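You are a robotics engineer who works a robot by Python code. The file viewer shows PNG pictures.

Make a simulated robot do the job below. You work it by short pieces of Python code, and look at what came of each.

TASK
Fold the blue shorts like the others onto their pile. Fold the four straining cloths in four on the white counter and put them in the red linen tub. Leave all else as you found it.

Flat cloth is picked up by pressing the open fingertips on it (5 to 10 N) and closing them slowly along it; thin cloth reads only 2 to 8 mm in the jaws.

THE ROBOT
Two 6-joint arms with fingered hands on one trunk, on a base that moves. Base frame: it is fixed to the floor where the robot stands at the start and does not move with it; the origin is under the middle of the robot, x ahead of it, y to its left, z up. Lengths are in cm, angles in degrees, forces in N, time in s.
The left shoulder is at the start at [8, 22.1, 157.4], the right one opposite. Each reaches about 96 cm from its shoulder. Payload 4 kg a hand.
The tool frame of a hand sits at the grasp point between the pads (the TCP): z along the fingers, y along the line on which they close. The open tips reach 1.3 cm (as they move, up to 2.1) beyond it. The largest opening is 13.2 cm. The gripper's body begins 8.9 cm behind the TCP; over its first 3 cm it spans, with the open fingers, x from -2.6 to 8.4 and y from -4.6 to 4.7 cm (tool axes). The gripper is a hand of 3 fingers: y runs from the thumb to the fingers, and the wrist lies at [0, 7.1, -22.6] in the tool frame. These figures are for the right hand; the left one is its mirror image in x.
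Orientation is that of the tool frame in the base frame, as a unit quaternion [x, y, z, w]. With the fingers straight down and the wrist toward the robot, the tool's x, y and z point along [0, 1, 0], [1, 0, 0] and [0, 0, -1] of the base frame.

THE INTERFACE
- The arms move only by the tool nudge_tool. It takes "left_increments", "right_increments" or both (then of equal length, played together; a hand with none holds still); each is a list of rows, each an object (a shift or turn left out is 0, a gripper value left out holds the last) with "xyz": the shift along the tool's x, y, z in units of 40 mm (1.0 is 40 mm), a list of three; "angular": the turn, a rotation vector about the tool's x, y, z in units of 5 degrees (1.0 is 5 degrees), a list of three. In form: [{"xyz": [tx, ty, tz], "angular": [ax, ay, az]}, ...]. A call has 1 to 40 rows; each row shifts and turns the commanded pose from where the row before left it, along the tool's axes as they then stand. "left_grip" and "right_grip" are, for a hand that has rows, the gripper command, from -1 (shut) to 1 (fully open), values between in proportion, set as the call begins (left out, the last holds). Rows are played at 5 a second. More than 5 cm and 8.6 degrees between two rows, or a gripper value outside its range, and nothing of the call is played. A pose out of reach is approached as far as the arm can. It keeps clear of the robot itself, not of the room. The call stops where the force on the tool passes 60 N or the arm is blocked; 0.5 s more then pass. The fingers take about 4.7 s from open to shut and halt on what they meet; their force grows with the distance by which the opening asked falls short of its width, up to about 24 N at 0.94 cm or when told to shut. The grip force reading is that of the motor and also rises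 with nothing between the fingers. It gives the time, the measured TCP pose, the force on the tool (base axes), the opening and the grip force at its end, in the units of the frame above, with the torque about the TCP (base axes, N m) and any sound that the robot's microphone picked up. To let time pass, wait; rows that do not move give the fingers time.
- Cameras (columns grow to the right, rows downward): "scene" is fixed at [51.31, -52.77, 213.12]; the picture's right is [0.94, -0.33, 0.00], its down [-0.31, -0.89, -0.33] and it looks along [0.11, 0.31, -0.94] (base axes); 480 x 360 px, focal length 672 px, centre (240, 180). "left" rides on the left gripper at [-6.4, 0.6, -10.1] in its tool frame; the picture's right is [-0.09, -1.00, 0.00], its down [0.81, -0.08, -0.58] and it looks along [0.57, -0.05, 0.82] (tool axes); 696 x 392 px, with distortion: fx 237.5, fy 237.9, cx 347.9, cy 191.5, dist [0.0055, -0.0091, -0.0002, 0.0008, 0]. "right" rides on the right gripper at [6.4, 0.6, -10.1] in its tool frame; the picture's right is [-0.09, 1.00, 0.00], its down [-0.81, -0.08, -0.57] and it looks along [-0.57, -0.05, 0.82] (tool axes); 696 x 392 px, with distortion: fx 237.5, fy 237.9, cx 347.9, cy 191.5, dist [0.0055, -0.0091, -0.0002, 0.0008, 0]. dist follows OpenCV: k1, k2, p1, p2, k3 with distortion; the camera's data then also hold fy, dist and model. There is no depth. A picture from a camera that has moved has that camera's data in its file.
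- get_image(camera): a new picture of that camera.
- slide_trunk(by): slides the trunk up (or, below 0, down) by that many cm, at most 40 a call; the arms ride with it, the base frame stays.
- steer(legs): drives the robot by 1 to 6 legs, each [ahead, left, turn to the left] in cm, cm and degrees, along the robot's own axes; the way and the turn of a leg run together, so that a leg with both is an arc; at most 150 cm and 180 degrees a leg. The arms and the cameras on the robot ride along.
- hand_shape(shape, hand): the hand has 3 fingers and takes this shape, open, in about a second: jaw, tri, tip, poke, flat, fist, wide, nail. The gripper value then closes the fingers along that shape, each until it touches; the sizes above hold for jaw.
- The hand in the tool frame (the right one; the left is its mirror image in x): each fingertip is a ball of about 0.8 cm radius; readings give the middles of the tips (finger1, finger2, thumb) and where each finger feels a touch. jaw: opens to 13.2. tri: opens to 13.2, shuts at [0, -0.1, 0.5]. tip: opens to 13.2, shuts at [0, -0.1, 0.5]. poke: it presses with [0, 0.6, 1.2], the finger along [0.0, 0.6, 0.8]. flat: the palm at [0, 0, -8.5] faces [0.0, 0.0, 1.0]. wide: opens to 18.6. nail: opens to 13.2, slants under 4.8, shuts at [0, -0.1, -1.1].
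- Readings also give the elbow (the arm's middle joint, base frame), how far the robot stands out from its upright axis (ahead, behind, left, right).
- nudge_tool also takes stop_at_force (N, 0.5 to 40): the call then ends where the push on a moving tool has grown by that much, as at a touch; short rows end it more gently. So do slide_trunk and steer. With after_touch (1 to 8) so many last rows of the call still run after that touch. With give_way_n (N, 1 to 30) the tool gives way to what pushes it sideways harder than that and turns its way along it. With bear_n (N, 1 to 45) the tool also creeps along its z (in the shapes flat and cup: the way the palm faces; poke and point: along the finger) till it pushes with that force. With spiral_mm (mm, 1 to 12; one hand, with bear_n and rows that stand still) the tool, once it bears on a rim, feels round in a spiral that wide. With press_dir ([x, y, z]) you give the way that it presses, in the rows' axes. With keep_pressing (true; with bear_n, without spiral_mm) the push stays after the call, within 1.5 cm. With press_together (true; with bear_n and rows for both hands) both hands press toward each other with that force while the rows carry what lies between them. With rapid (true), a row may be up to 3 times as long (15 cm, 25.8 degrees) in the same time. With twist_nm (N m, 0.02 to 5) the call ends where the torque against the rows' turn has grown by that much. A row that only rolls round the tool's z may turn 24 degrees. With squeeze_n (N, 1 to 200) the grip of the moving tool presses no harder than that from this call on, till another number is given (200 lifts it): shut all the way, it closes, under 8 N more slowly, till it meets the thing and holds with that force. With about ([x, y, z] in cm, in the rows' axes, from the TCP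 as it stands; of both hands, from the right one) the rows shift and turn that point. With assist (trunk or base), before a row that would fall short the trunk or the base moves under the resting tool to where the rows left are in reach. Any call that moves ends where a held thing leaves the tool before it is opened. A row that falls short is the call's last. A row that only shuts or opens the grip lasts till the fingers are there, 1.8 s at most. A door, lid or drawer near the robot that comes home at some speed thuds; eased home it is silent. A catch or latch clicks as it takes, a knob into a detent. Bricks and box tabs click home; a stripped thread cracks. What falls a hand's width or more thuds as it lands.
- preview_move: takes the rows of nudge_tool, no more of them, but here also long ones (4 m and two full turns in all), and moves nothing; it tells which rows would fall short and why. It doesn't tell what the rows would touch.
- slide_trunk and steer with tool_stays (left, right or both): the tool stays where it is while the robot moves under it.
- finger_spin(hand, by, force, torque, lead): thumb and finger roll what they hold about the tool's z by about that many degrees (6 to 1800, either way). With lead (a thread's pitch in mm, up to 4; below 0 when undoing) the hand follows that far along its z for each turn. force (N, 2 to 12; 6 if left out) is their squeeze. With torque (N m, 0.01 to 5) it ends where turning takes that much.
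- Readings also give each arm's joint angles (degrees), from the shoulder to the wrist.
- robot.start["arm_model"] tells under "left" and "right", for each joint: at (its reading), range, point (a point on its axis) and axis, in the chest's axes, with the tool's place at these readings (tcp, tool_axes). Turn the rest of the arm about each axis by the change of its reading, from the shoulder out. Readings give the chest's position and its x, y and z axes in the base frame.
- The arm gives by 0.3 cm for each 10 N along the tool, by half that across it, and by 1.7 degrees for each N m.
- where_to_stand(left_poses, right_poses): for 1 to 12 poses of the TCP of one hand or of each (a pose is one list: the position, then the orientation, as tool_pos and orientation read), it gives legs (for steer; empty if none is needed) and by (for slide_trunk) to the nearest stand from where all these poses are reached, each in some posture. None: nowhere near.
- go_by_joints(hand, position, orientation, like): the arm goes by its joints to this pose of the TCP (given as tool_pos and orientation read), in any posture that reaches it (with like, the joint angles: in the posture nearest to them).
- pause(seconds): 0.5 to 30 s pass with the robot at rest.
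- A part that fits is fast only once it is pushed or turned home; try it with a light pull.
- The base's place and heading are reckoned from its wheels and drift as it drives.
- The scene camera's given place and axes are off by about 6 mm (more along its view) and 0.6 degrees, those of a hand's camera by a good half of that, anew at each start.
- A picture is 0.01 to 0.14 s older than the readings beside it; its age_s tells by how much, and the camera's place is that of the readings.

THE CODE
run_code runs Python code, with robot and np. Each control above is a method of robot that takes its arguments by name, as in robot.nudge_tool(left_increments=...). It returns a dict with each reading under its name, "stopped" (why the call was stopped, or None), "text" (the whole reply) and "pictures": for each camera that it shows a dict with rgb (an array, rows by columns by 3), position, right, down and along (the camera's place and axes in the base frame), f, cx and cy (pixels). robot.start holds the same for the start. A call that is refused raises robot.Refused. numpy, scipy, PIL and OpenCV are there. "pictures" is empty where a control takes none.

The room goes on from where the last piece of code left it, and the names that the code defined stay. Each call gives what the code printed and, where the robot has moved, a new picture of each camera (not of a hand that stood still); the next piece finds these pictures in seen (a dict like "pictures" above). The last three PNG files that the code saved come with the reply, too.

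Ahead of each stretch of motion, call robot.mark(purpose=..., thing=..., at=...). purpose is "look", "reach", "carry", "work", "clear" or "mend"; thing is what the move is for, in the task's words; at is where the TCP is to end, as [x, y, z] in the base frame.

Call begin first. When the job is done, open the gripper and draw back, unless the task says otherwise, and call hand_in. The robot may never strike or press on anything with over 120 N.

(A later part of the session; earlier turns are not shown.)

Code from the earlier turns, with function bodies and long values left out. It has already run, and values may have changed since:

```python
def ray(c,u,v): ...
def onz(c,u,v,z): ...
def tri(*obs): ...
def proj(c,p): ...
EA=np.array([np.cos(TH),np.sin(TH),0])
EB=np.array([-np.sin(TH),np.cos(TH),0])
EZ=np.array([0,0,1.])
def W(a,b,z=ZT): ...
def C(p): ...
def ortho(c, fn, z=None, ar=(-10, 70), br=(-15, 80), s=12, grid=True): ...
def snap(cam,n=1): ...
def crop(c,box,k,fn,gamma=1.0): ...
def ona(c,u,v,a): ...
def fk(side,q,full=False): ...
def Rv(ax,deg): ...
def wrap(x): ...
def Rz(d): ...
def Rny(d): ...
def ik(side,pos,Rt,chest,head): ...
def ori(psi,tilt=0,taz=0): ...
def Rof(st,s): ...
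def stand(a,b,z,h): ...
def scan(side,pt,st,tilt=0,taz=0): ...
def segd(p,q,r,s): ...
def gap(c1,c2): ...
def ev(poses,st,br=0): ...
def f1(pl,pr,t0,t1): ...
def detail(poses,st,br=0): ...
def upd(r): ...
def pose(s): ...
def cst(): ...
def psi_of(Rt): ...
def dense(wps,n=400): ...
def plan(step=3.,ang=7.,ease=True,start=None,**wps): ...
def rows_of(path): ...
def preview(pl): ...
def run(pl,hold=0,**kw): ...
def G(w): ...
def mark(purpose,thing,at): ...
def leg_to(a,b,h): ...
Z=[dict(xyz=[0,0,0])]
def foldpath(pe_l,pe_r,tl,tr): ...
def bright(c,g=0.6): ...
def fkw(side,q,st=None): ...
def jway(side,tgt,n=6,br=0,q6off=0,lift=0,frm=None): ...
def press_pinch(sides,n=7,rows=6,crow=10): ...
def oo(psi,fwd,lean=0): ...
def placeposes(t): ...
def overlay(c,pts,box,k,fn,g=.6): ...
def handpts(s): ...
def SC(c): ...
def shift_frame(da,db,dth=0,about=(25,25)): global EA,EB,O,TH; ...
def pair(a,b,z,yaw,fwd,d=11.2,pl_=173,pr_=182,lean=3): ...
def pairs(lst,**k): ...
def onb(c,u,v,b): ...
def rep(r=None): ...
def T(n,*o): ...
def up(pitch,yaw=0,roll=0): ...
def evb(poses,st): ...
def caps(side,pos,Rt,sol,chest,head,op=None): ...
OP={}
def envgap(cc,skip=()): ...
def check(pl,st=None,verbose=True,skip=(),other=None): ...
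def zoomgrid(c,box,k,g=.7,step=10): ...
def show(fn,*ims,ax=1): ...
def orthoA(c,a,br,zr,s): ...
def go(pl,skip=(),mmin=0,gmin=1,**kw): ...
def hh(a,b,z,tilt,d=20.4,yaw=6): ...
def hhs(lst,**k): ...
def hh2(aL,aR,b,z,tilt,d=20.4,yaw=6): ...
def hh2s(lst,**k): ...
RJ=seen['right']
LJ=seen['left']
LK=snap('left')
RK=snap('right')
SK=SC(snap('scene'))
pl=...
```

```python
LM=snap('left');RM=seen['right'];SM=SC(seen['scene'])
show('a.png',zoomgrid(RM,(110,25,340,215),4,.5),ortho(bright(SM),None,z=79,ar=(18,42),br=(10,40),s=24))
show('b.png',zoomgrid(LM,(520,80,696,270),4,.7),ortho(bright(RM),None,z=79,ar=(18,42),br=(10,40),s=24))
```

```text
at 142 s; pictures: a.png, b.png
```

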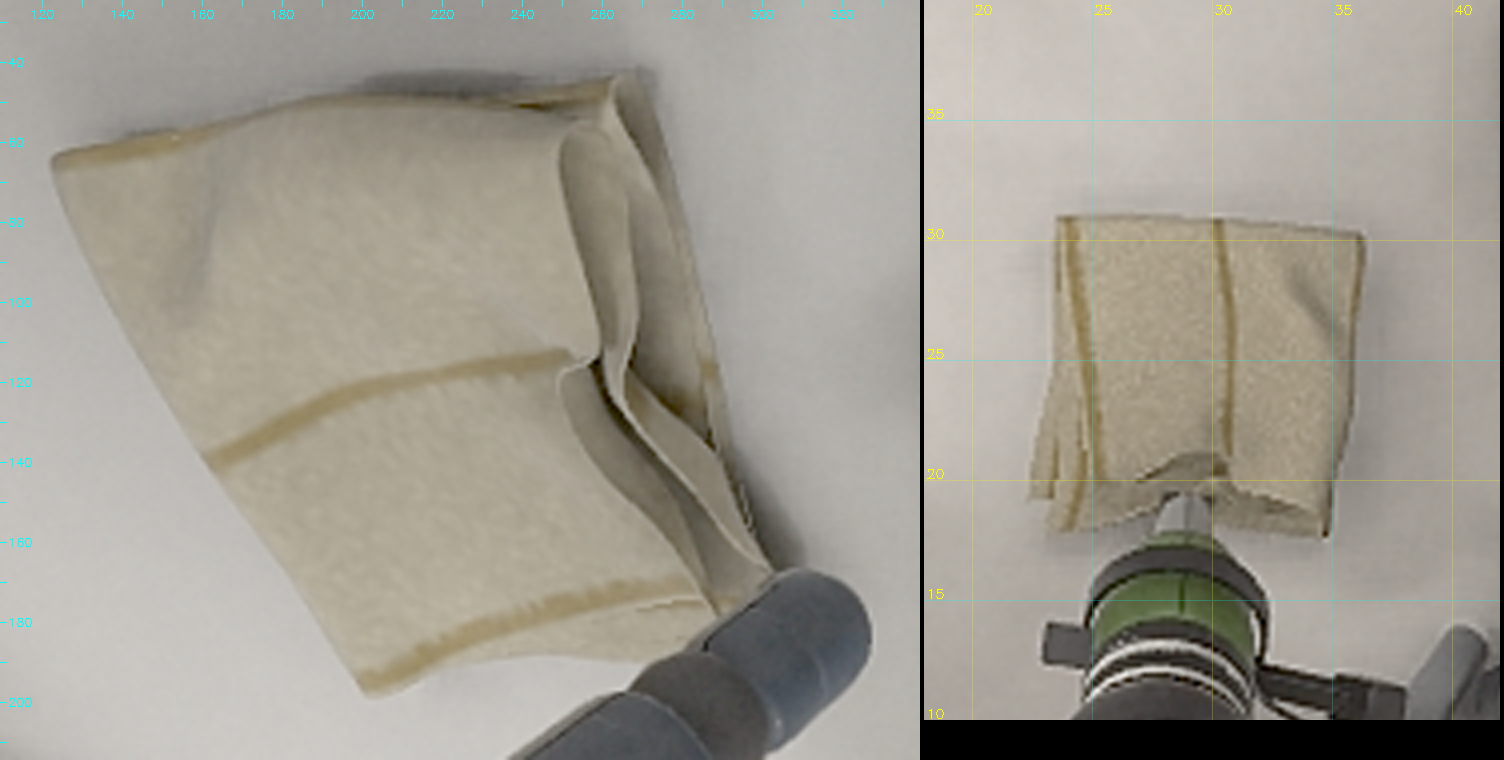

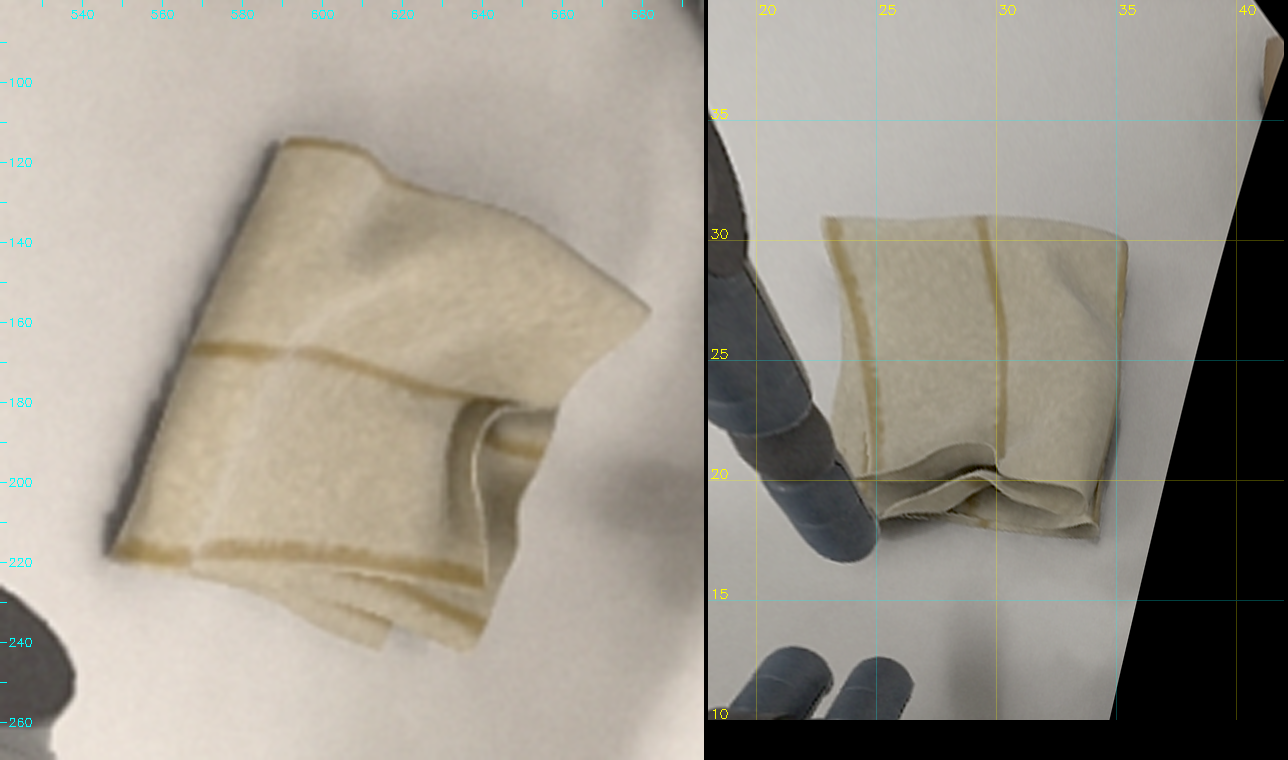

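```python
T('crease mid',(RM,163,141),(LM,575,167));T('curl',(RM,255,115),(LM,645,181));T('far open corner',(RM,252,57),(LM,682,157));T('near crease',(RM,202,196),(LM,555,218));T('far crease',(RM,124,65),(LM,596,115))
for n,c,uv in[('LJ',LJ,(262,40)),('LJ',LJ,(480,110)),('RJ',RJ,(213,187))]: print(n,C(onz(c,*uv,83.7)))
show('a.png',ortho(bright(LJ),None,z=83.7,ar=(25,60),br=(40,72),s=18),ortho(bright(SM),None,z=83.7,ar=(25,60),br=(40,72),s=18))
for a,t in[(38.5,0),(48,0),(48,15),(48,25)]:
    print(a,t);detail([dict(left=(W(a,b,z),ori(90,t,0))) for b,z in[(50,96),(55,85),(60,81)]],cst())
```

```text
crease mid [29.72 30.64 79.21] [0.38, 0.38]
curl [30.47 20.46 79.49] [0.33, 0.33]
far open corner [34.07 18.31 80.61] [0.36, 0.36]
near crease [23.5  30.41 79.13] [0.3, 0.3]
far crease [35.82 30.23 78.81] [0.45, 0.45]
LJ [31.91 65.7  83.7 ]
LJ [31.65 47.28 83.7 ]
RJ [30.55 47.85 83.7 ]
38.5 0
 l q=[   0   44   68   42 -106  104] m=9
 l q=[  4  41  53  40 -96  90] m=19
 l q=[  9  44  42  40 -93  80] m=22
48 0
left out of reach 
left out of reach 
left out of reach 
48 15
 l q=[  0  51  53  40 -89  89] m=26
 l q=[  4  53  31  43 -76  72] m=16
left out of reach 
48 25
 l q=[  0  43  66  40 -85  86] m=30
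 l q=[  4  42  49  44 -75  71] m=34
 l q=[  9  45  35  47 -71  60] m=20
at 142 s; pictures: a.png
```

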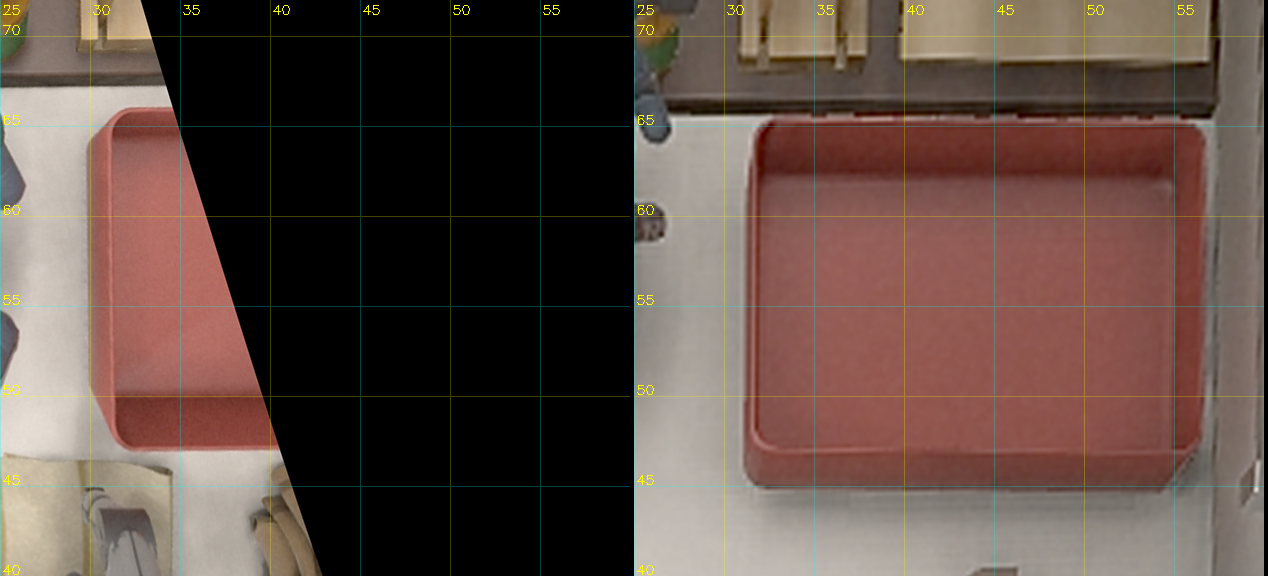

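```python
OP.update(left=2.6)
mark('reach','beige straining cloth',W(29.4,29.8,79.6))
pl=plan(step=2.8,ang=5,left=[(W(26.5,45,90.5),ori(92,16,0)),(W(29,33,86),ori(84,4,0)),(W(29.4,29.8,82.3),ori(81))])
r=go(pl,skip=('beige',),left_grip=G(2.6))
```

```text
rows 13 margin {'left': (19.0, 2, 'j5')} jump {'left': 7} gap (7.3, 13) unreach [] 
   env {'left': (2.7, 'table', 5, 13)} qend {'left': [-21, 32, 0, 65, 39, -88, 104]}
l C [29.44 29.69 82.36] psi 81 z [ 0.01  0.   -1.  ] F [-0.   0.1  0.2] w 2.69 gf 0.0 q [-20.8, 31.1, 0.0, 67.4, 38.8, -88.5, 104.3]
r C [27.54 12.38 85.96] psi -97 z [ 0.02  0.18 -0.98] F [ 0.7  0.2 -0.6] w 2.34 gf 0.1 q [12.9, 20.5, 0.0, 87.4, 52.6, -105.7, 100.1]
t 145.4 chest [-30.8   34.95 133.98] head 0.1
at 145 s; pictures: scene, left
```

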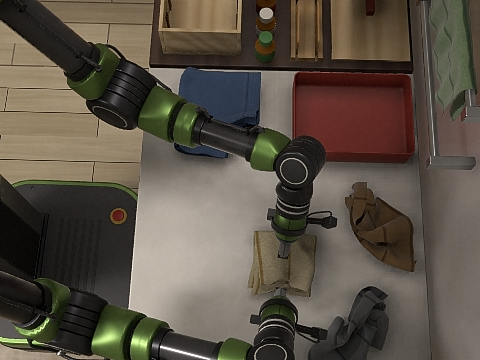

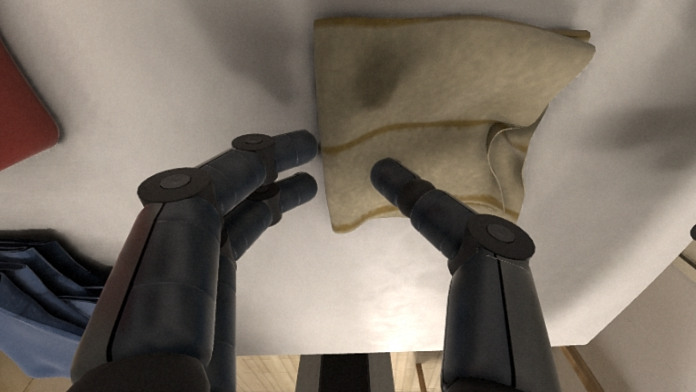

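```python
LN=seen['left'];cs=[C(onz(LN,*uv,78.9)) for uv in[(314,22),(321,150),(333,231)]];print(cs)
gb=cs[1][1]+0.9-2.2
pl=plan(step=1.5,left=[(W(29.4,gb,80.3),ori(81))]);r=go(pl,skip=('beige',),stop_at_force=6)
mark('work','beige straining cloth',W(29.4,gb,79.6))
def press_pinch(sides,n=7,rows=5,crow=3,**kw):
    r=upd(robot.nudge_tool(**{s+'_increments':Z*rows for s in sides},bear_n=n));rep(r)
    r=upd(robot.nudge_tool(**{s+'_increments':Z*crow for s in sides},bear_n=n,**{s+'_grip':-1 for s in sides},**kw));rep(r)
    print({s:r[s+'_fingertips'] for s in sides});return r
r=press_pinch(['left'],n=6,squeeze_n=12)
RN=snap('right')
```

```text
[array([36.14, 30.91, 78.9 ]), array([29.7 , 31.41, 78.9 ]), array([22.77, 31.35, 78.9 ])]
rows 3 margin {'left': (27.8, 1, 'j5')} jump {'left': 1} gap (7.3, 0) unreach [] 
   env {'left': (0.7, 'table', 5, 3)} qend {'left': [-21, 32, 0, 62, 39, -86, 101]}
l C [29.39 30.13 80.27] psi 81 z [-0. -0. -1.] F [ 0.  -0.3  0.2] w 2.69 gf 0.1 q [-20.3, 31.0, 0.0, 64.0, 39.1, -86.5, 102.0]
r C [27.54 12.38 85.96] psi -97 z [ 0.02  0.18 -0.98] F [ 0.7  0.2 -0.5] w 2.34 gf 0.1 q [12.9, 20.5, 0.0, 87.4, 52.6, -105.7, 100.1]
t 147.0 chest [-30.81  34.96 133.98] head 0.1
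l C [29.4  30.05 79.5 ] psi 81 z [ 0. -0. -1.] F [-1.1 -0.7  6.6] w 2.73 gf 0.0 q [-20.3, 31.2, 0.0, 62.3, 39.4, -85.2, 100.9]
r C [27.47 12.39 85.99] psi -97 z [ 0.02  0.18 -0.98] F [ 0.7  0.2 -0.3] w 2.34 gf 0.1 q [12.9, 20.5, 0.0, 87.3, 52.6, -105.7, 100.0]
t 148.3 chest [-30.92  34.97 134.  ] head 0.1
l C [29.46 30.1  79.54] psi 81 z [ 0. -0. -1.] F [0.8 0.4 4.9] w 0.0 gf 12.4 q [-20.3, 31.2, 0.0, 62.5, 39.3, -85.3, 101.1]
r C [27.53 12.38 85.98] psi -97 z [ 0.02  0.18 -0.98] F [ 0.8  0.3 -0.5] w 2.34 gf 0.0 q [12.9, 20.5, 0.0, 87.3, 52.6, -105.7, 100.1]
t 150.8 chest [-30.84  34.98 133.98] head 0.1
{'left': [[-1.18, 0.37, 0.42], [1.25, 0.34, 0.41], [-0.07, -1.16, 0.35]]}
at 151 s; pictures: scene, left
```

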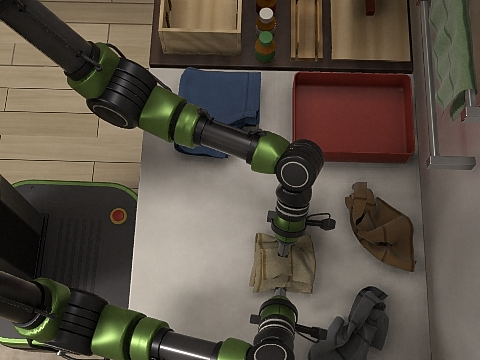

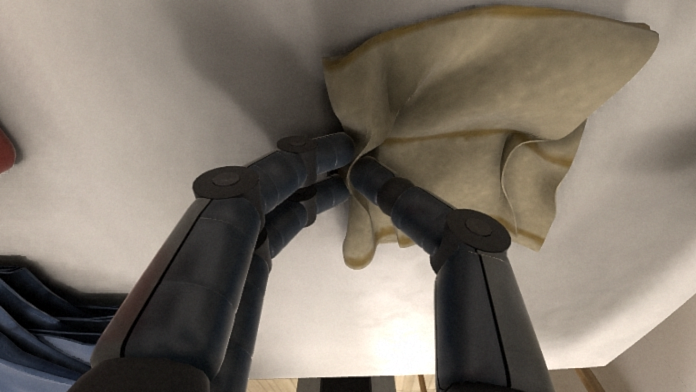

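```python
OP.update(left=0)
def tl(psi,t,lean=0):
    """heading psi, fingers leaning by t toward the thumb side, and by lean toward -b"""
    return Rv(np.cross(-EZ,EB),-lean)@ori(psi,t,psi+180)
mark('carry','beige straining cloth',W(44.3,56.4,80.8))
pl=plan(step=2.5,ang=6,left=[(W(29.5,29,85),tl(83,8)),(W(32,33,94),tl(100,18)),(W(40,46,97),tl(138,28,3)),(W(47,56.4,96),tl(174,35,7))])
r=go(pl,skip=('beige',))
RN=snap('right')
```

```text
rows 21 margin {'left': (2.1, 21, 'j6')} jump {'left': 6} gap (7.0, 3) unreach [] 
   env {'left': (1.1, 'table', 5, 1)} qend {'left': [3, 24, 0, 87, 18, -37, 170]}
l C [46.99 56.47 95.66] psi 179 z [ 0.57 -0.16 -0.81] F [-1.2  0.6 -0.5] w 0.0 gf 11.8 q [3.6, 22.9, 0.0, 88.6, 18.4, -37.4, 169.6]
r C [27.54 12.43 85.98] psi -97 z [ 0.02  0.18 -0.98] F [ 0.7  0.1 -0.6] w 2.34 gf 0.1 q [12.9, 20.5, 0.0, 87.4, 52.6, -105.7, 100.1]
t 155.8 chest [-30.8   35.05 133.98] head 0.1
at 156 s; pictures: scene, left
```

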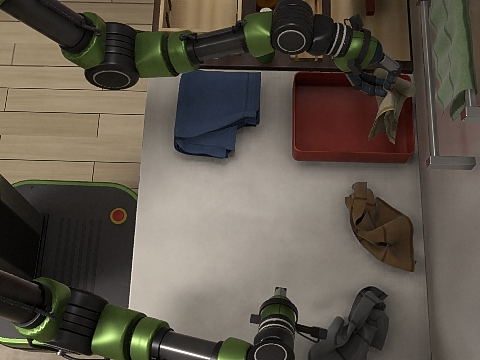

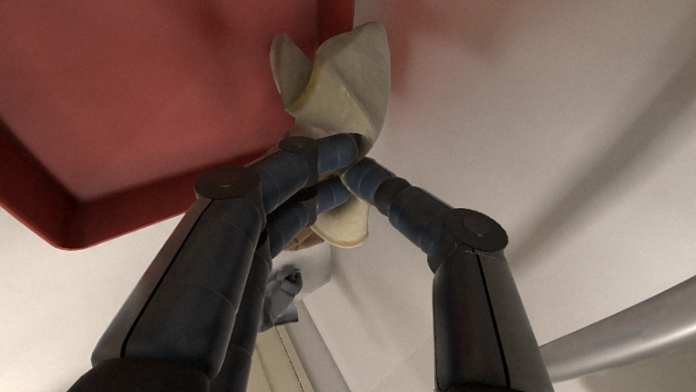

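```python
LO=seen['left'];SO=SC(seen['scene'])
show('a.png',zoomgrid(SO,(340,50,440,170),7,.6),zoomgrid(LO,(240,10,420,260),3,.6),zoomgrid(RN,(0,0,200,200),3,.6))
```

```text
at 156 s; pictures: a.png
```

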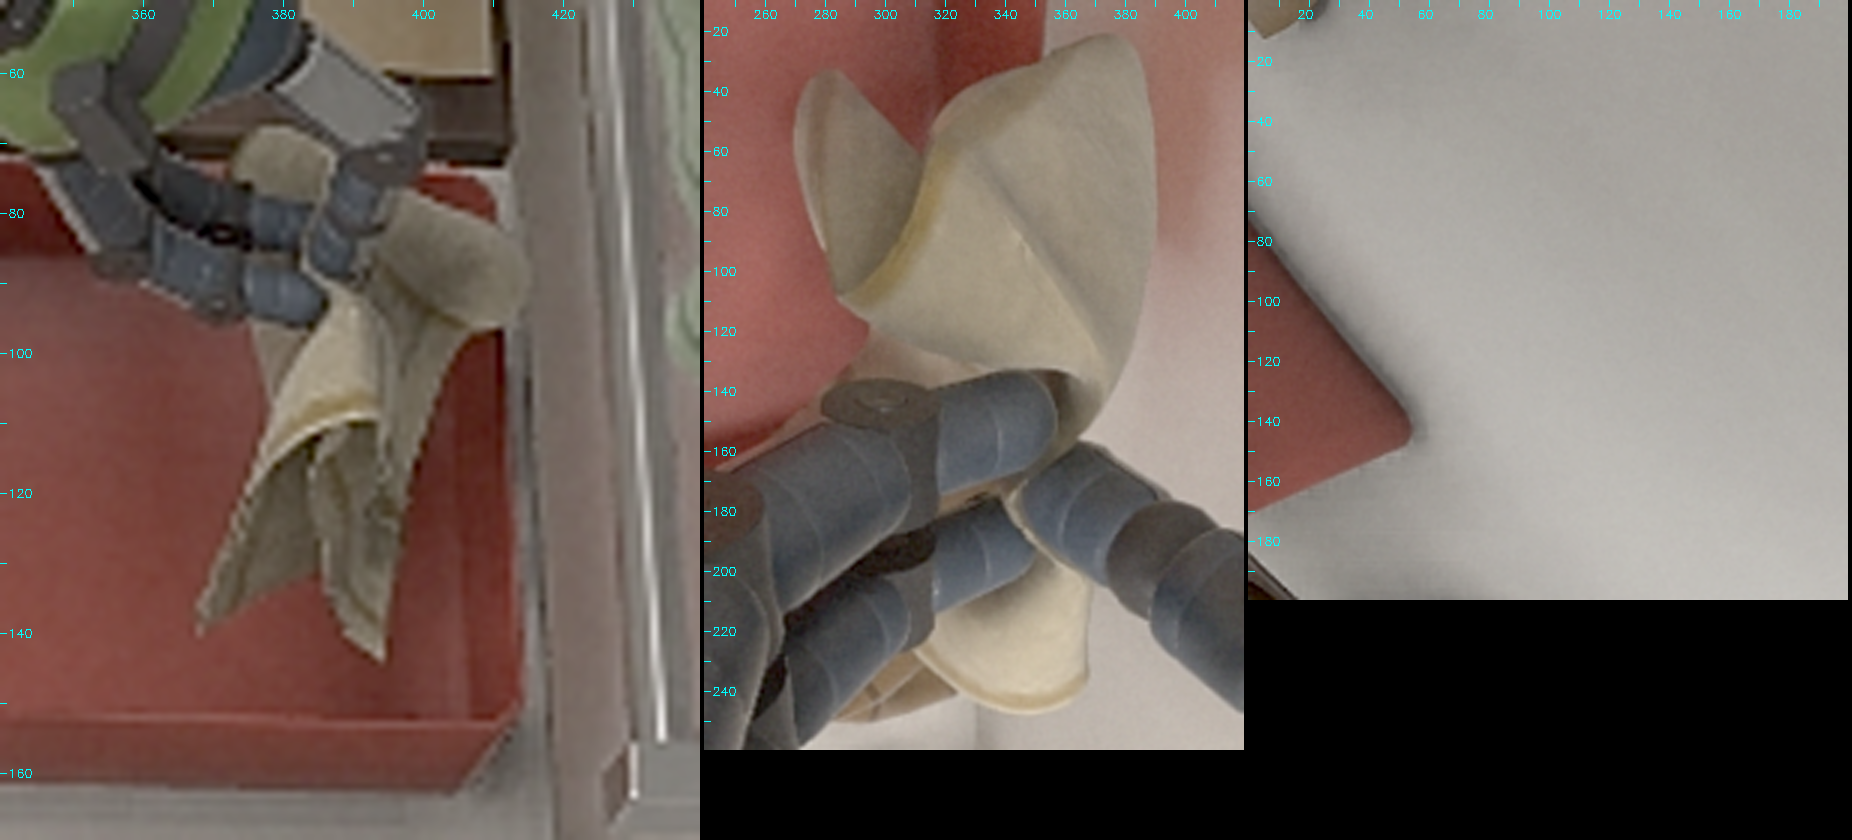

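```python
pl=plan(step=1.2,ang=4,left=[(W(47.6,56.2,91.8),tl(172,38,7)),(W(50.5,56.2,91.0),tl(171,42,7)),(W(53.4,56.2,90.6),tl(171,45,7))])
r=go(pl,skip=('beige',),stop_at_force=8)
LO=snap('left');SO=SC(snap('scene'))
show('a.png',zoomgrid(SO,(350,50,450,170),7,.6),zoomgrid(LO,(200,0,460,280),3,.6))
```

```text
rows 10 margin {'left': (3.6, 1, 'j6')} jump {'left': 8} gap (32.2, 10) unreach [] 
   env {'left': (2.8, 'wall', 9, 10)} qend {'left': [3, 29, 0, 63, 65, -14, 122]}
l C [53.41 56.28 90.55] psi 178 z [ 0.7  -0.19 -0.69] F [-1.1  1.3 -0.7] w 0.0 gf 11.7 q [4.0, 28.7, 0.0, 65.0, 60.1, -15.3, 126.7]
r C [27.54 12.44 85.98] psi -97 z [ 0.02  0.18 -0.98] F [ 0.8  0.3 -0.7] w 2.34 gf 0.0 q [12.9, 20.5, 0.0, 87.4, 52.6, -105.7, 100.1]
t 160.9 chest [-30.79  35.05 133.98] head 0.1
at 161 s; pictures: scene, left, a.png
```

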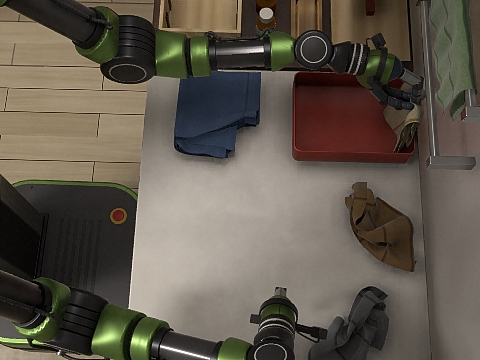

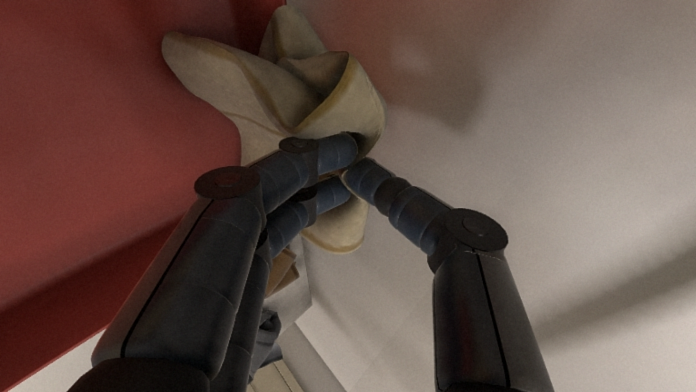

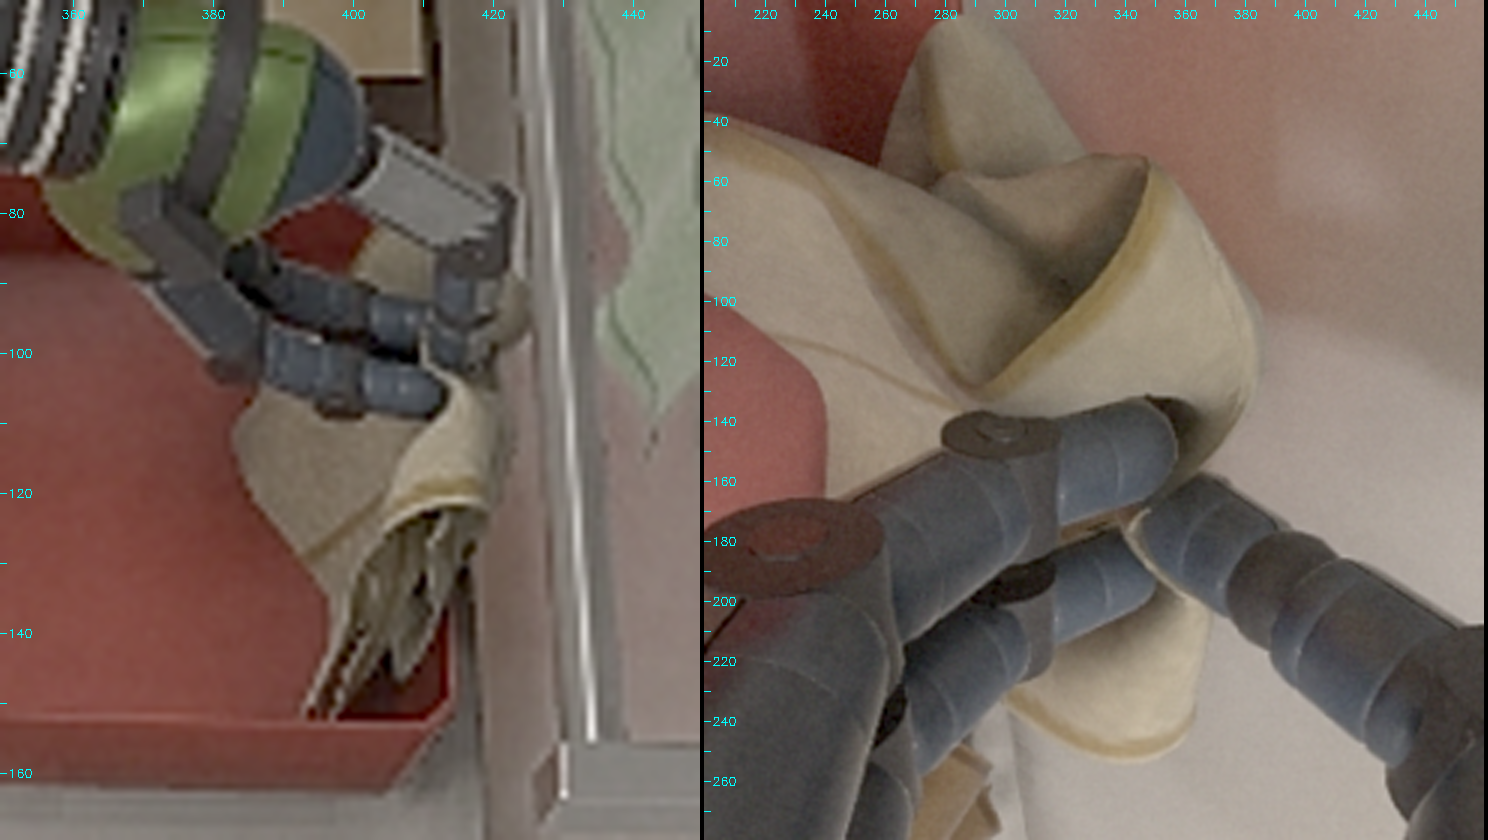

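```python
pl=plan(step=1.3,ang=4,left=[(W(48,56.6,89.8),tl(171,42,7)),(W(43.5,56.8,87),tl(171,38,7)),(W(41,56.8,83.5),tl(171,33,6)),(W(41,56.8,81.2),tl(171,32,6))])
r=go(pl,skip=('beige',),stop_at_force=8)
LO=snap('left');SO=SC(snap('scene'))
show('a.png',zoomgrid(SO,(300,50,430,170),6,.6),zoomgrid(LO,(240,0,640,300),2,.6))
```

```text
rows 15 margin {'left': (22.4, 12, 'j6')} jump {'left': 5} gap (32.2, 15) unreach [] 
   env {'left': (1.1, 'table', 7, 15)} qend {'left': [5, 13, 0, 79, 38, -25, 146]}
l C [40.99 56.78 81.19] psi 175 z [ 0.53 -0.17 -0.83] F [-0.4  0.7  0. ] w 0.0 gf 12.1 q [5.2, 12.6, 0.0, 80.4, 37.8, -25.0, 146.6]
r C [27.54 12.44 85.98] psi -97 z [ 0.02  0.18 -0.98] F [ 0.8  0.6 -0.9] w 2.34 gf 0.0 q [12.9, 20.6, 0.0, 87.3, 52.6, -105.7, 100.1]
t 168.8 chest [-30.85  35.05 133.98] head 0.1
at 169 s; pictures: scene, left, a.png
```

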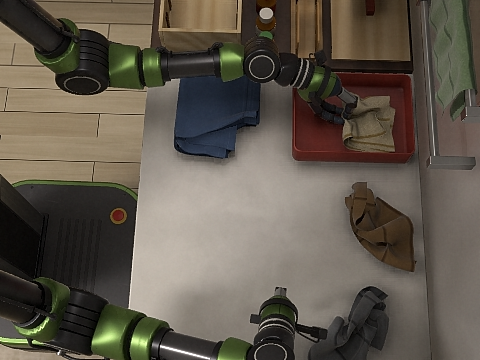

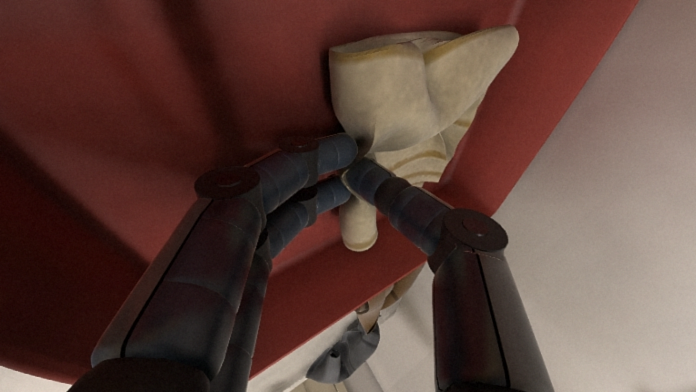

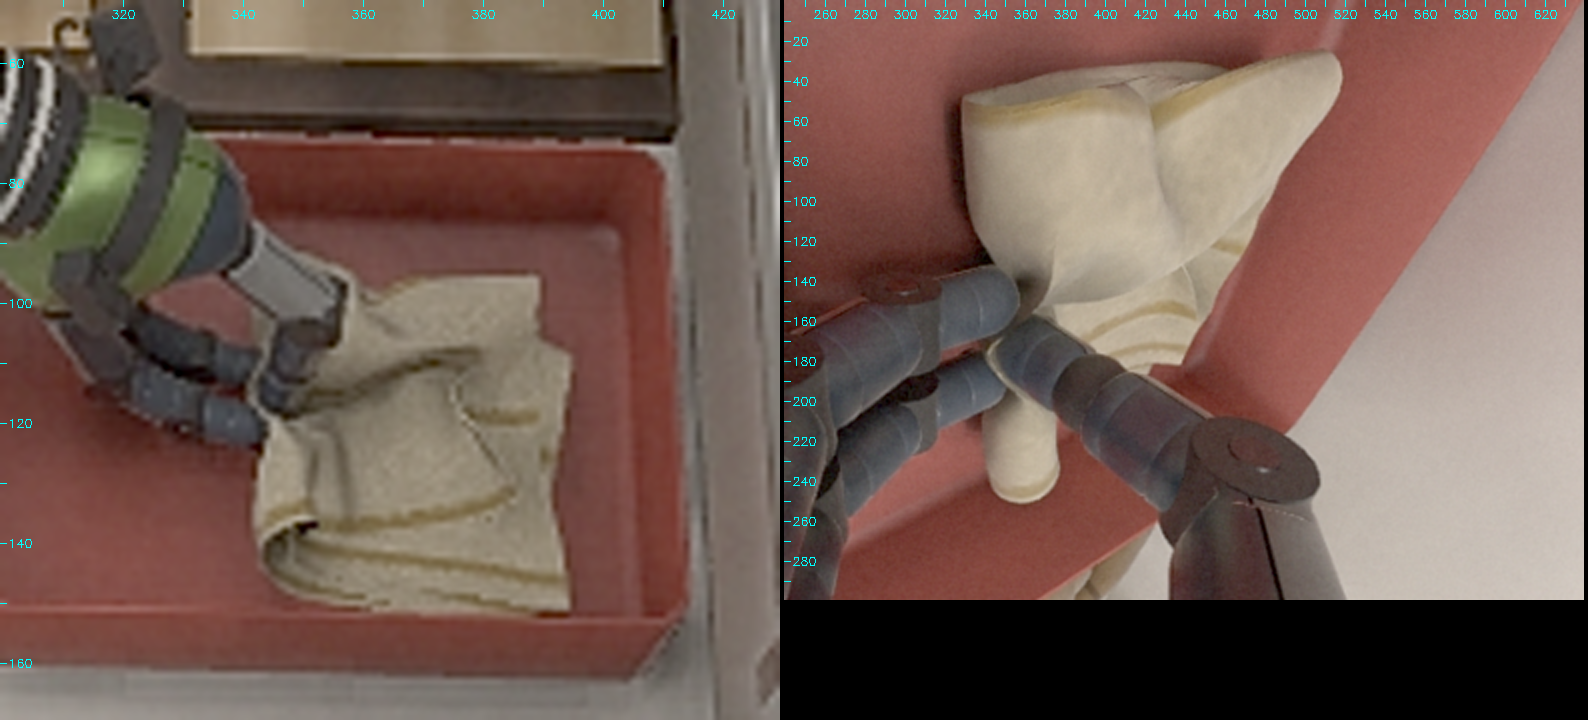

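```python
pl=plan(step=1,left=[(W(43,57.3,80.7),tl(171,32,6))]);r=run(pl,stop_at_force=6)
OP.update(left=2)
mark('clear','beige straining cloth',W(39,57,92))
pl=plan(step=.9,ang=3,left=[(W(42.7,57.3,81.0),tl(171,30,6)),(W(40.8,57.3,81.2),tl(171,24,6)),(W(39.3,57.3,83),tl(170,20,6)),(W(39.5,57,90),tl(165,20,6))])
r=go(pl,skip=('beige',),left_grip=G(2))
```

```text
l C [43.02 57.23 80.7 ] psi 175 z [ 0.52 -0.16 -0.84] F [-0.8  0.7 -0.2] w 0.0 gf 11.7 q [5.4, 16.1, 0.0, 75.0, 40.5, -23.7, 143.2]
r C [27.55 12.44 85.97] psi -97 z [ 0.02  0.18 -0.98] F [ 0.6  0.3 -0.8] w 2.34 gf 0.0 q [12.9, 20.6, 0.0, 87.3, 52.6, -105.7, 100.1]
t 170.2 chest [-30.82  35.05 133.98] head 0.1
rows 15 margin {'left': (13.1, 7, 'j6')} jump {'left': 4} gap (32.2, 15) unreach [] 
   env {'left': (0.4, 'table', 7, 1)} qend {'left': [6, 19, 0, 91, 27, -54, 158]}
l C [39.46 57.15 89.96] psi 167 z [ 0.33 -0.19 -0.93] F [-0.1  0.7 -0.7] w 2.03 gf 0.0 q [6.9, 18.7, 0.0, 92.5, 26.9, -55.1, 157.8]
r C [27.54 12.44 85.98] psi -97 z [ 0.02  0.18 -0.98] F [ 0.8  0.3 -0.9] w 2.34 gf 0.0 q [12.9, 20.5, 0.0, 87.3, 52.6, -105.7, 100.1]
t 173.5 chest [-30.83  35.06 133.98] head 0.1
at 174 s; pictures: scene, left
```

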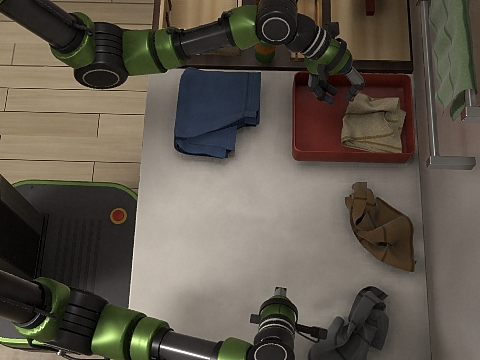

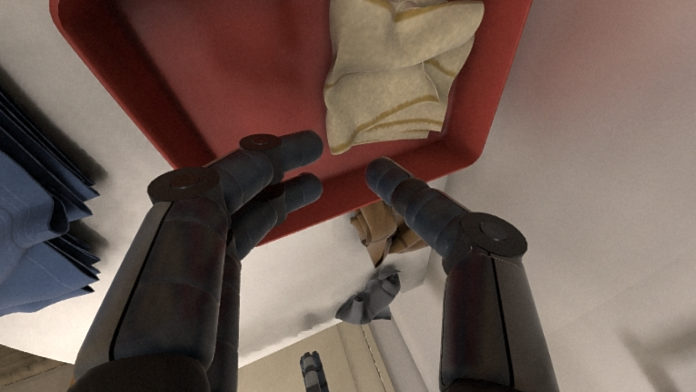

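```python
LP=seen['left'];SP=SC(seen['scene'])
show('a.png',ortho(bright(SP),None,z=79.3,ar=(36,60),br=(44,68),s=28),ortho(bright(LP,.7),None,z=79.3,ar=(36,60),br=(44,68),s=28))
show('b.png',zoomgrid(LP,(310,0,500,170),5,.7))
```

```text
at 174 s; pictures: a.png, b.png
```

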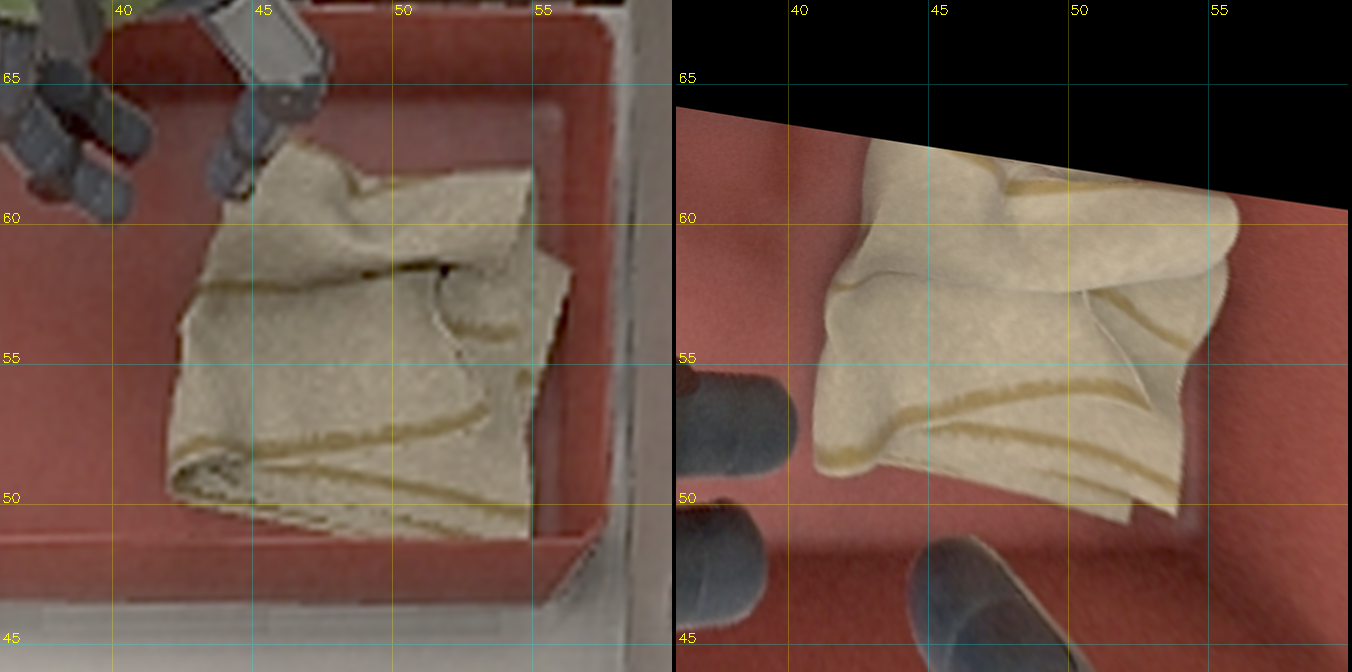

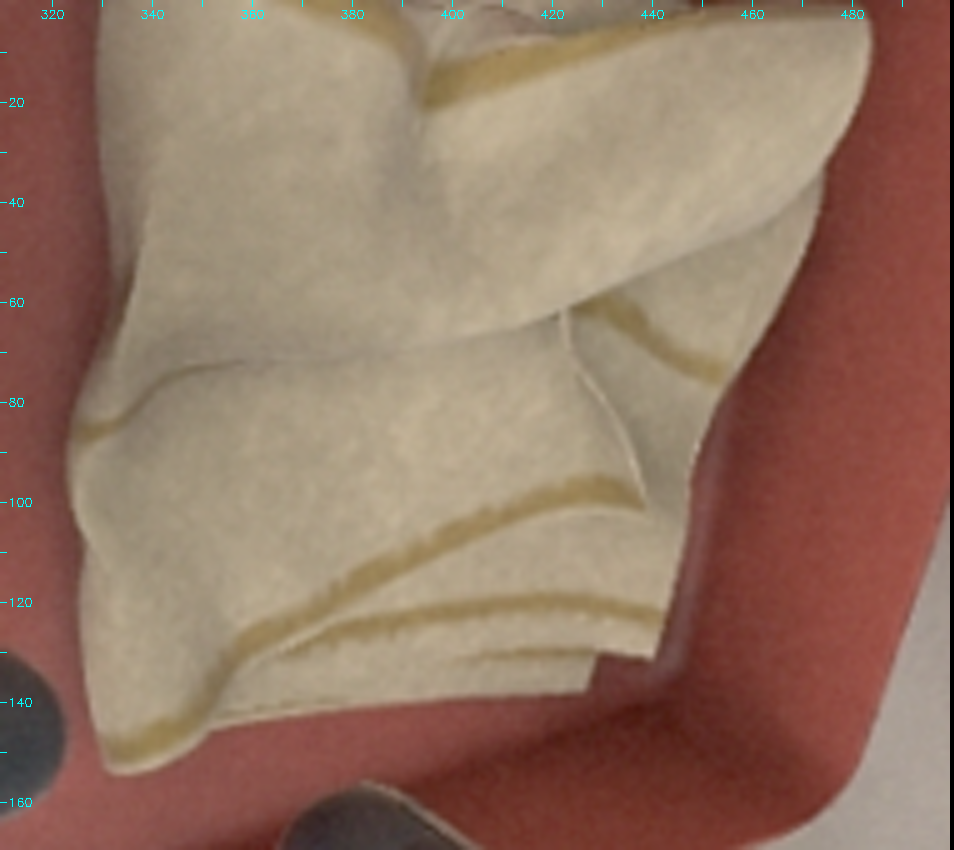

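```python
def shift_scene(c,da=-0.5,db=0.25):
    c=dict(c);c['position']=c['position']+da*EA+db*EB;return c
sp=shift_scene(SP)
u=proj(SP,[W(53.4,53.3,79.3),W(51.7,58.3,79.3),W(55,49.3,79.3),W(54.9,61.9,79.3)])
T('top corner',(LP,438,102),(sp,*u[0]));T('pleat end',(LP,423,62),(sp,*u[1]));T('2nd corner',(LP,440,131),(sp,*u[2]));T('ridge end',(LP,480,5),(sp,*u[3]))
for z in(134,129,126):
    detail([dict(left=(W(50.3,57.8,80.5),oo(86,t,4))) for t in(20,30,38)],(cst()[0]*[1,1,0]+[0,0,z],cst()[1]));print()
```

```text
top corner [52.81 53.43 79.49] [0.05, 0.05]
pleat end [50.66 57.97 79.95] [0.44, 0.44]
2nd corner [54.3  49.48 79.09] [0.27, 0.27]
ridge end [53.94 61.24 81.05] [0.04, 0.04]
left out of reach 
 l q=[  5  47  30  44 -63  55] m=15
 l q=[  6  40  42  47 -60  51] m=27

 l q=[  5  57  24  40 -72  65] m=9
 l q=[  5  44  46  41 -72  64] m=31
 l q=[  6  37  54  43 -68  59] m=39

 l q=[  5  53  35  38 -79  70] m=20
 l q=[  5  43  52  40 -76  67] m=37
 l q=[  6  37  60  42 -71  63] m=44
at 174 s; pictures: none, as the robot has not moved
```

```python
OP.update(left=3.9)
mark('mend','beige straining cloth',W(51.3,57.8,80.3))
pl=plan(step=2,ang=7,left=[(W(45,57.5,89.5),oo(125,28,0)),(W(50,57.8,85.5),oo(88,33,3)),(W(51.3,57.8,81.2),oo(82,33,3))])
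r=go(pl,skip=('beige',),left_grip=G(3.9))
def pdir(s): return [float(x) for x in pose(s)[1].T@np.array([0,0,-1.])]
if r and not r['stopped']:
    r=upd(robot.nudge_tool(left_increments=Z*6,bear_n=3,press_dir=pdir('left')));rep(r);print([C(p) for p in handpts('left')[:3]])
```

```text
rows 16 margin {'left': (12.4, 16, 'j3')} jump {'left': 8} gap (32.2, 16) unreach [] 
   env {'left': (1.3, 'tubL', 4, 16)} qend {'left': [6, 49, 0, 27, 45, -63, 49]}
l C [51.35 57.65 81.22] psi 85 z [ 0.54  0.05 -0.84] F [-1.2  1.4  0.2] w 3.82 gf 0.1 q [6.1, 46.6, 0.0, 33.1, 44.4, -65.1, 51.1]
r C [27.54 12.44 85.98] psi -97 z [ 0.02  0.18 -0.98] F [ 0.6  0.2 -0.5] w 2.34 gf 0.0 q [12.9, 20.5, 0.0, 87.5, 52.6, -105.7, 100.1]
t 178.0 chest [-30.76  35.05 133.98] head 0.1
l C [51.36 57.66 80.52] psi 85 z [ 0.54  0.05 -0.84] F [-1.4  1.2  0.2] w 3.82 gf 0.1 q [6.1, 47.6, 0.0, 30.0, 45.1, -63.6, 49.4]
r C [27.54 12.44 85.98] psi -97 z [ 0.02  0.18 -0.98] F [ 0.6  0.3 -0.5] w 2.34 gf 0.1 q [12.9, 20.5, 0.0, 87.5, 52.6, -105.7, 100.1]
t 179.7 chest [-30.76  35.05 133.98] head 0.1
[array([52.88, 60.17, 80.92]), array([50.86, 60.58, 79.77]), array([51.34, 54.84, 79.8 ])]
at 180 s; pictures: scene, left
```

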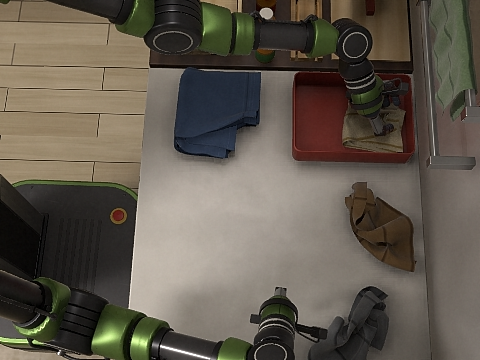

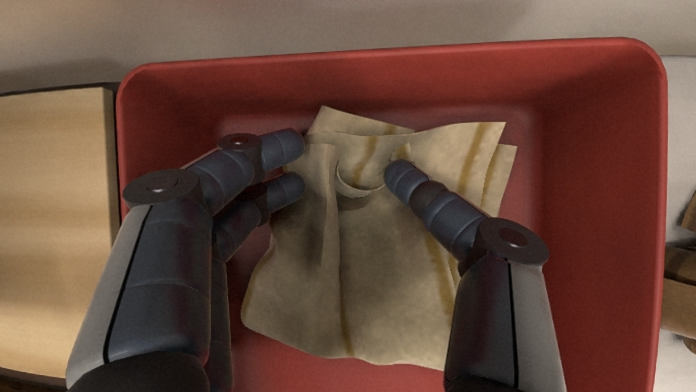

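```python
r=upd(robot.nudge_tool(left_increments=Z*5,bear_n=3,press_dir=pdir('left')));rep(r);print([C(p) for p in handpts('left')[:3]])
Rt=pose('left')[1];d=Rt.T@(-0.265*(0.12*EA+0.99*EB)*np.array([1,1,1]))/4
r=upd(robot.nudge_tool(left_increments=[dict(xyz=[float(x) for x in d])]*7,bear_n=3,press_dir=pdir('left'),left_grip=G(7.4)));rep(r);print([C(p) for p in handpts('left')[:3]])
```

```text
l C [51.42 57.63 80.3 ] psi 85 z [ 0.54  0.05 -0.84] F [-1.9  1.   2.5] w 3.82 gf 0.0 q [6.1, 48.5, 0.0, 27.7, 45.7, -62.6, 48.3]
r C [27.51 12.43 85.98] psi -97 z [ 0.02  0.18 -0.98] F [ 0.6  0.6 -0.6] w 2.34 gf 0.0 q [12.9, 20.5, 0.0, 87.5, 52.6, -105.7, 100.1]
t 181.0 chest [-30.81  35.04 133.99] head 0.1
[array([52.94, 60.14, 80.7 ]), array([50.93, 60.55, 79.54]), array([51.36, 54.85, 79.69])]
l C [51.13 55.8  80.42] psi 85 z [ 0.55  0.04 -0.84] F [-2.3  1.2  4.4] w 7.41 gf 0.0 q [4.6, 46.5, 0.0, 31.7, 45.1, -63.1, 51.0]
r C [27.52 12.41 85.98] psi -97 z [ 0.02  0.18 -0.98] F [ 0.9  0.1 -0.8] w 2.34 gf 0.1 q [12.9, 20.5, 0.0, 87.4, 52.6, -105.7, 100.1]
t 183.1 chest [-30.85  35.03 133.99] head 0.1
[array([52.88, 60.12, 81.04]), array([50.79, 60.44, 79.78]), array([50.99, 51.32, 79.49])]
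at 183 s; pictures: scene, left
```

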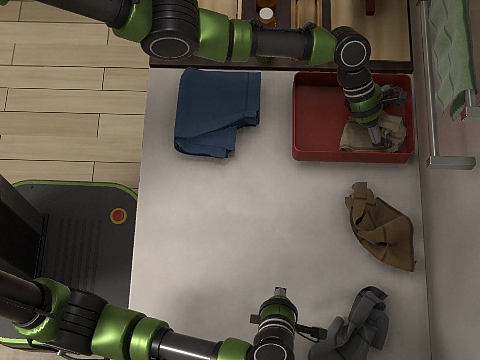

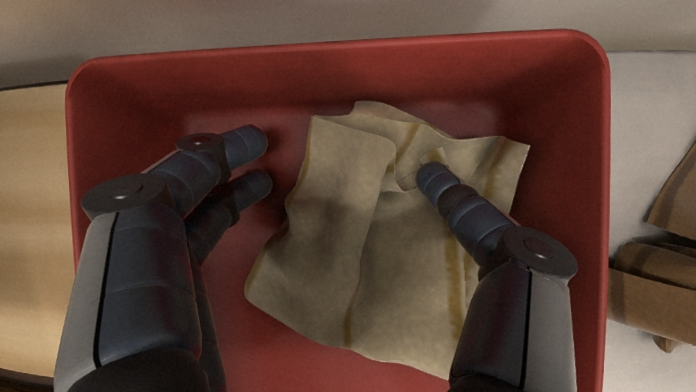

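```python
LQ=seen['left']
im=ortho(bright(LQ,.7),None,z=79.4,ar=(38,58),br=(44,66),s=36)
show('a.png',im,zoomgrid(LQ,(230,80,560,390),3,.7))
print(r['left_fingertips'],[l for l in r['text'].split('\n') if 'touch' in l])
```

```text
[[-1.22, 4.5, 0.61], [1.24, 4.5, 0.54], [0.03, -4.55, 0.52]] []
at 183 s; pictures: a.png
```

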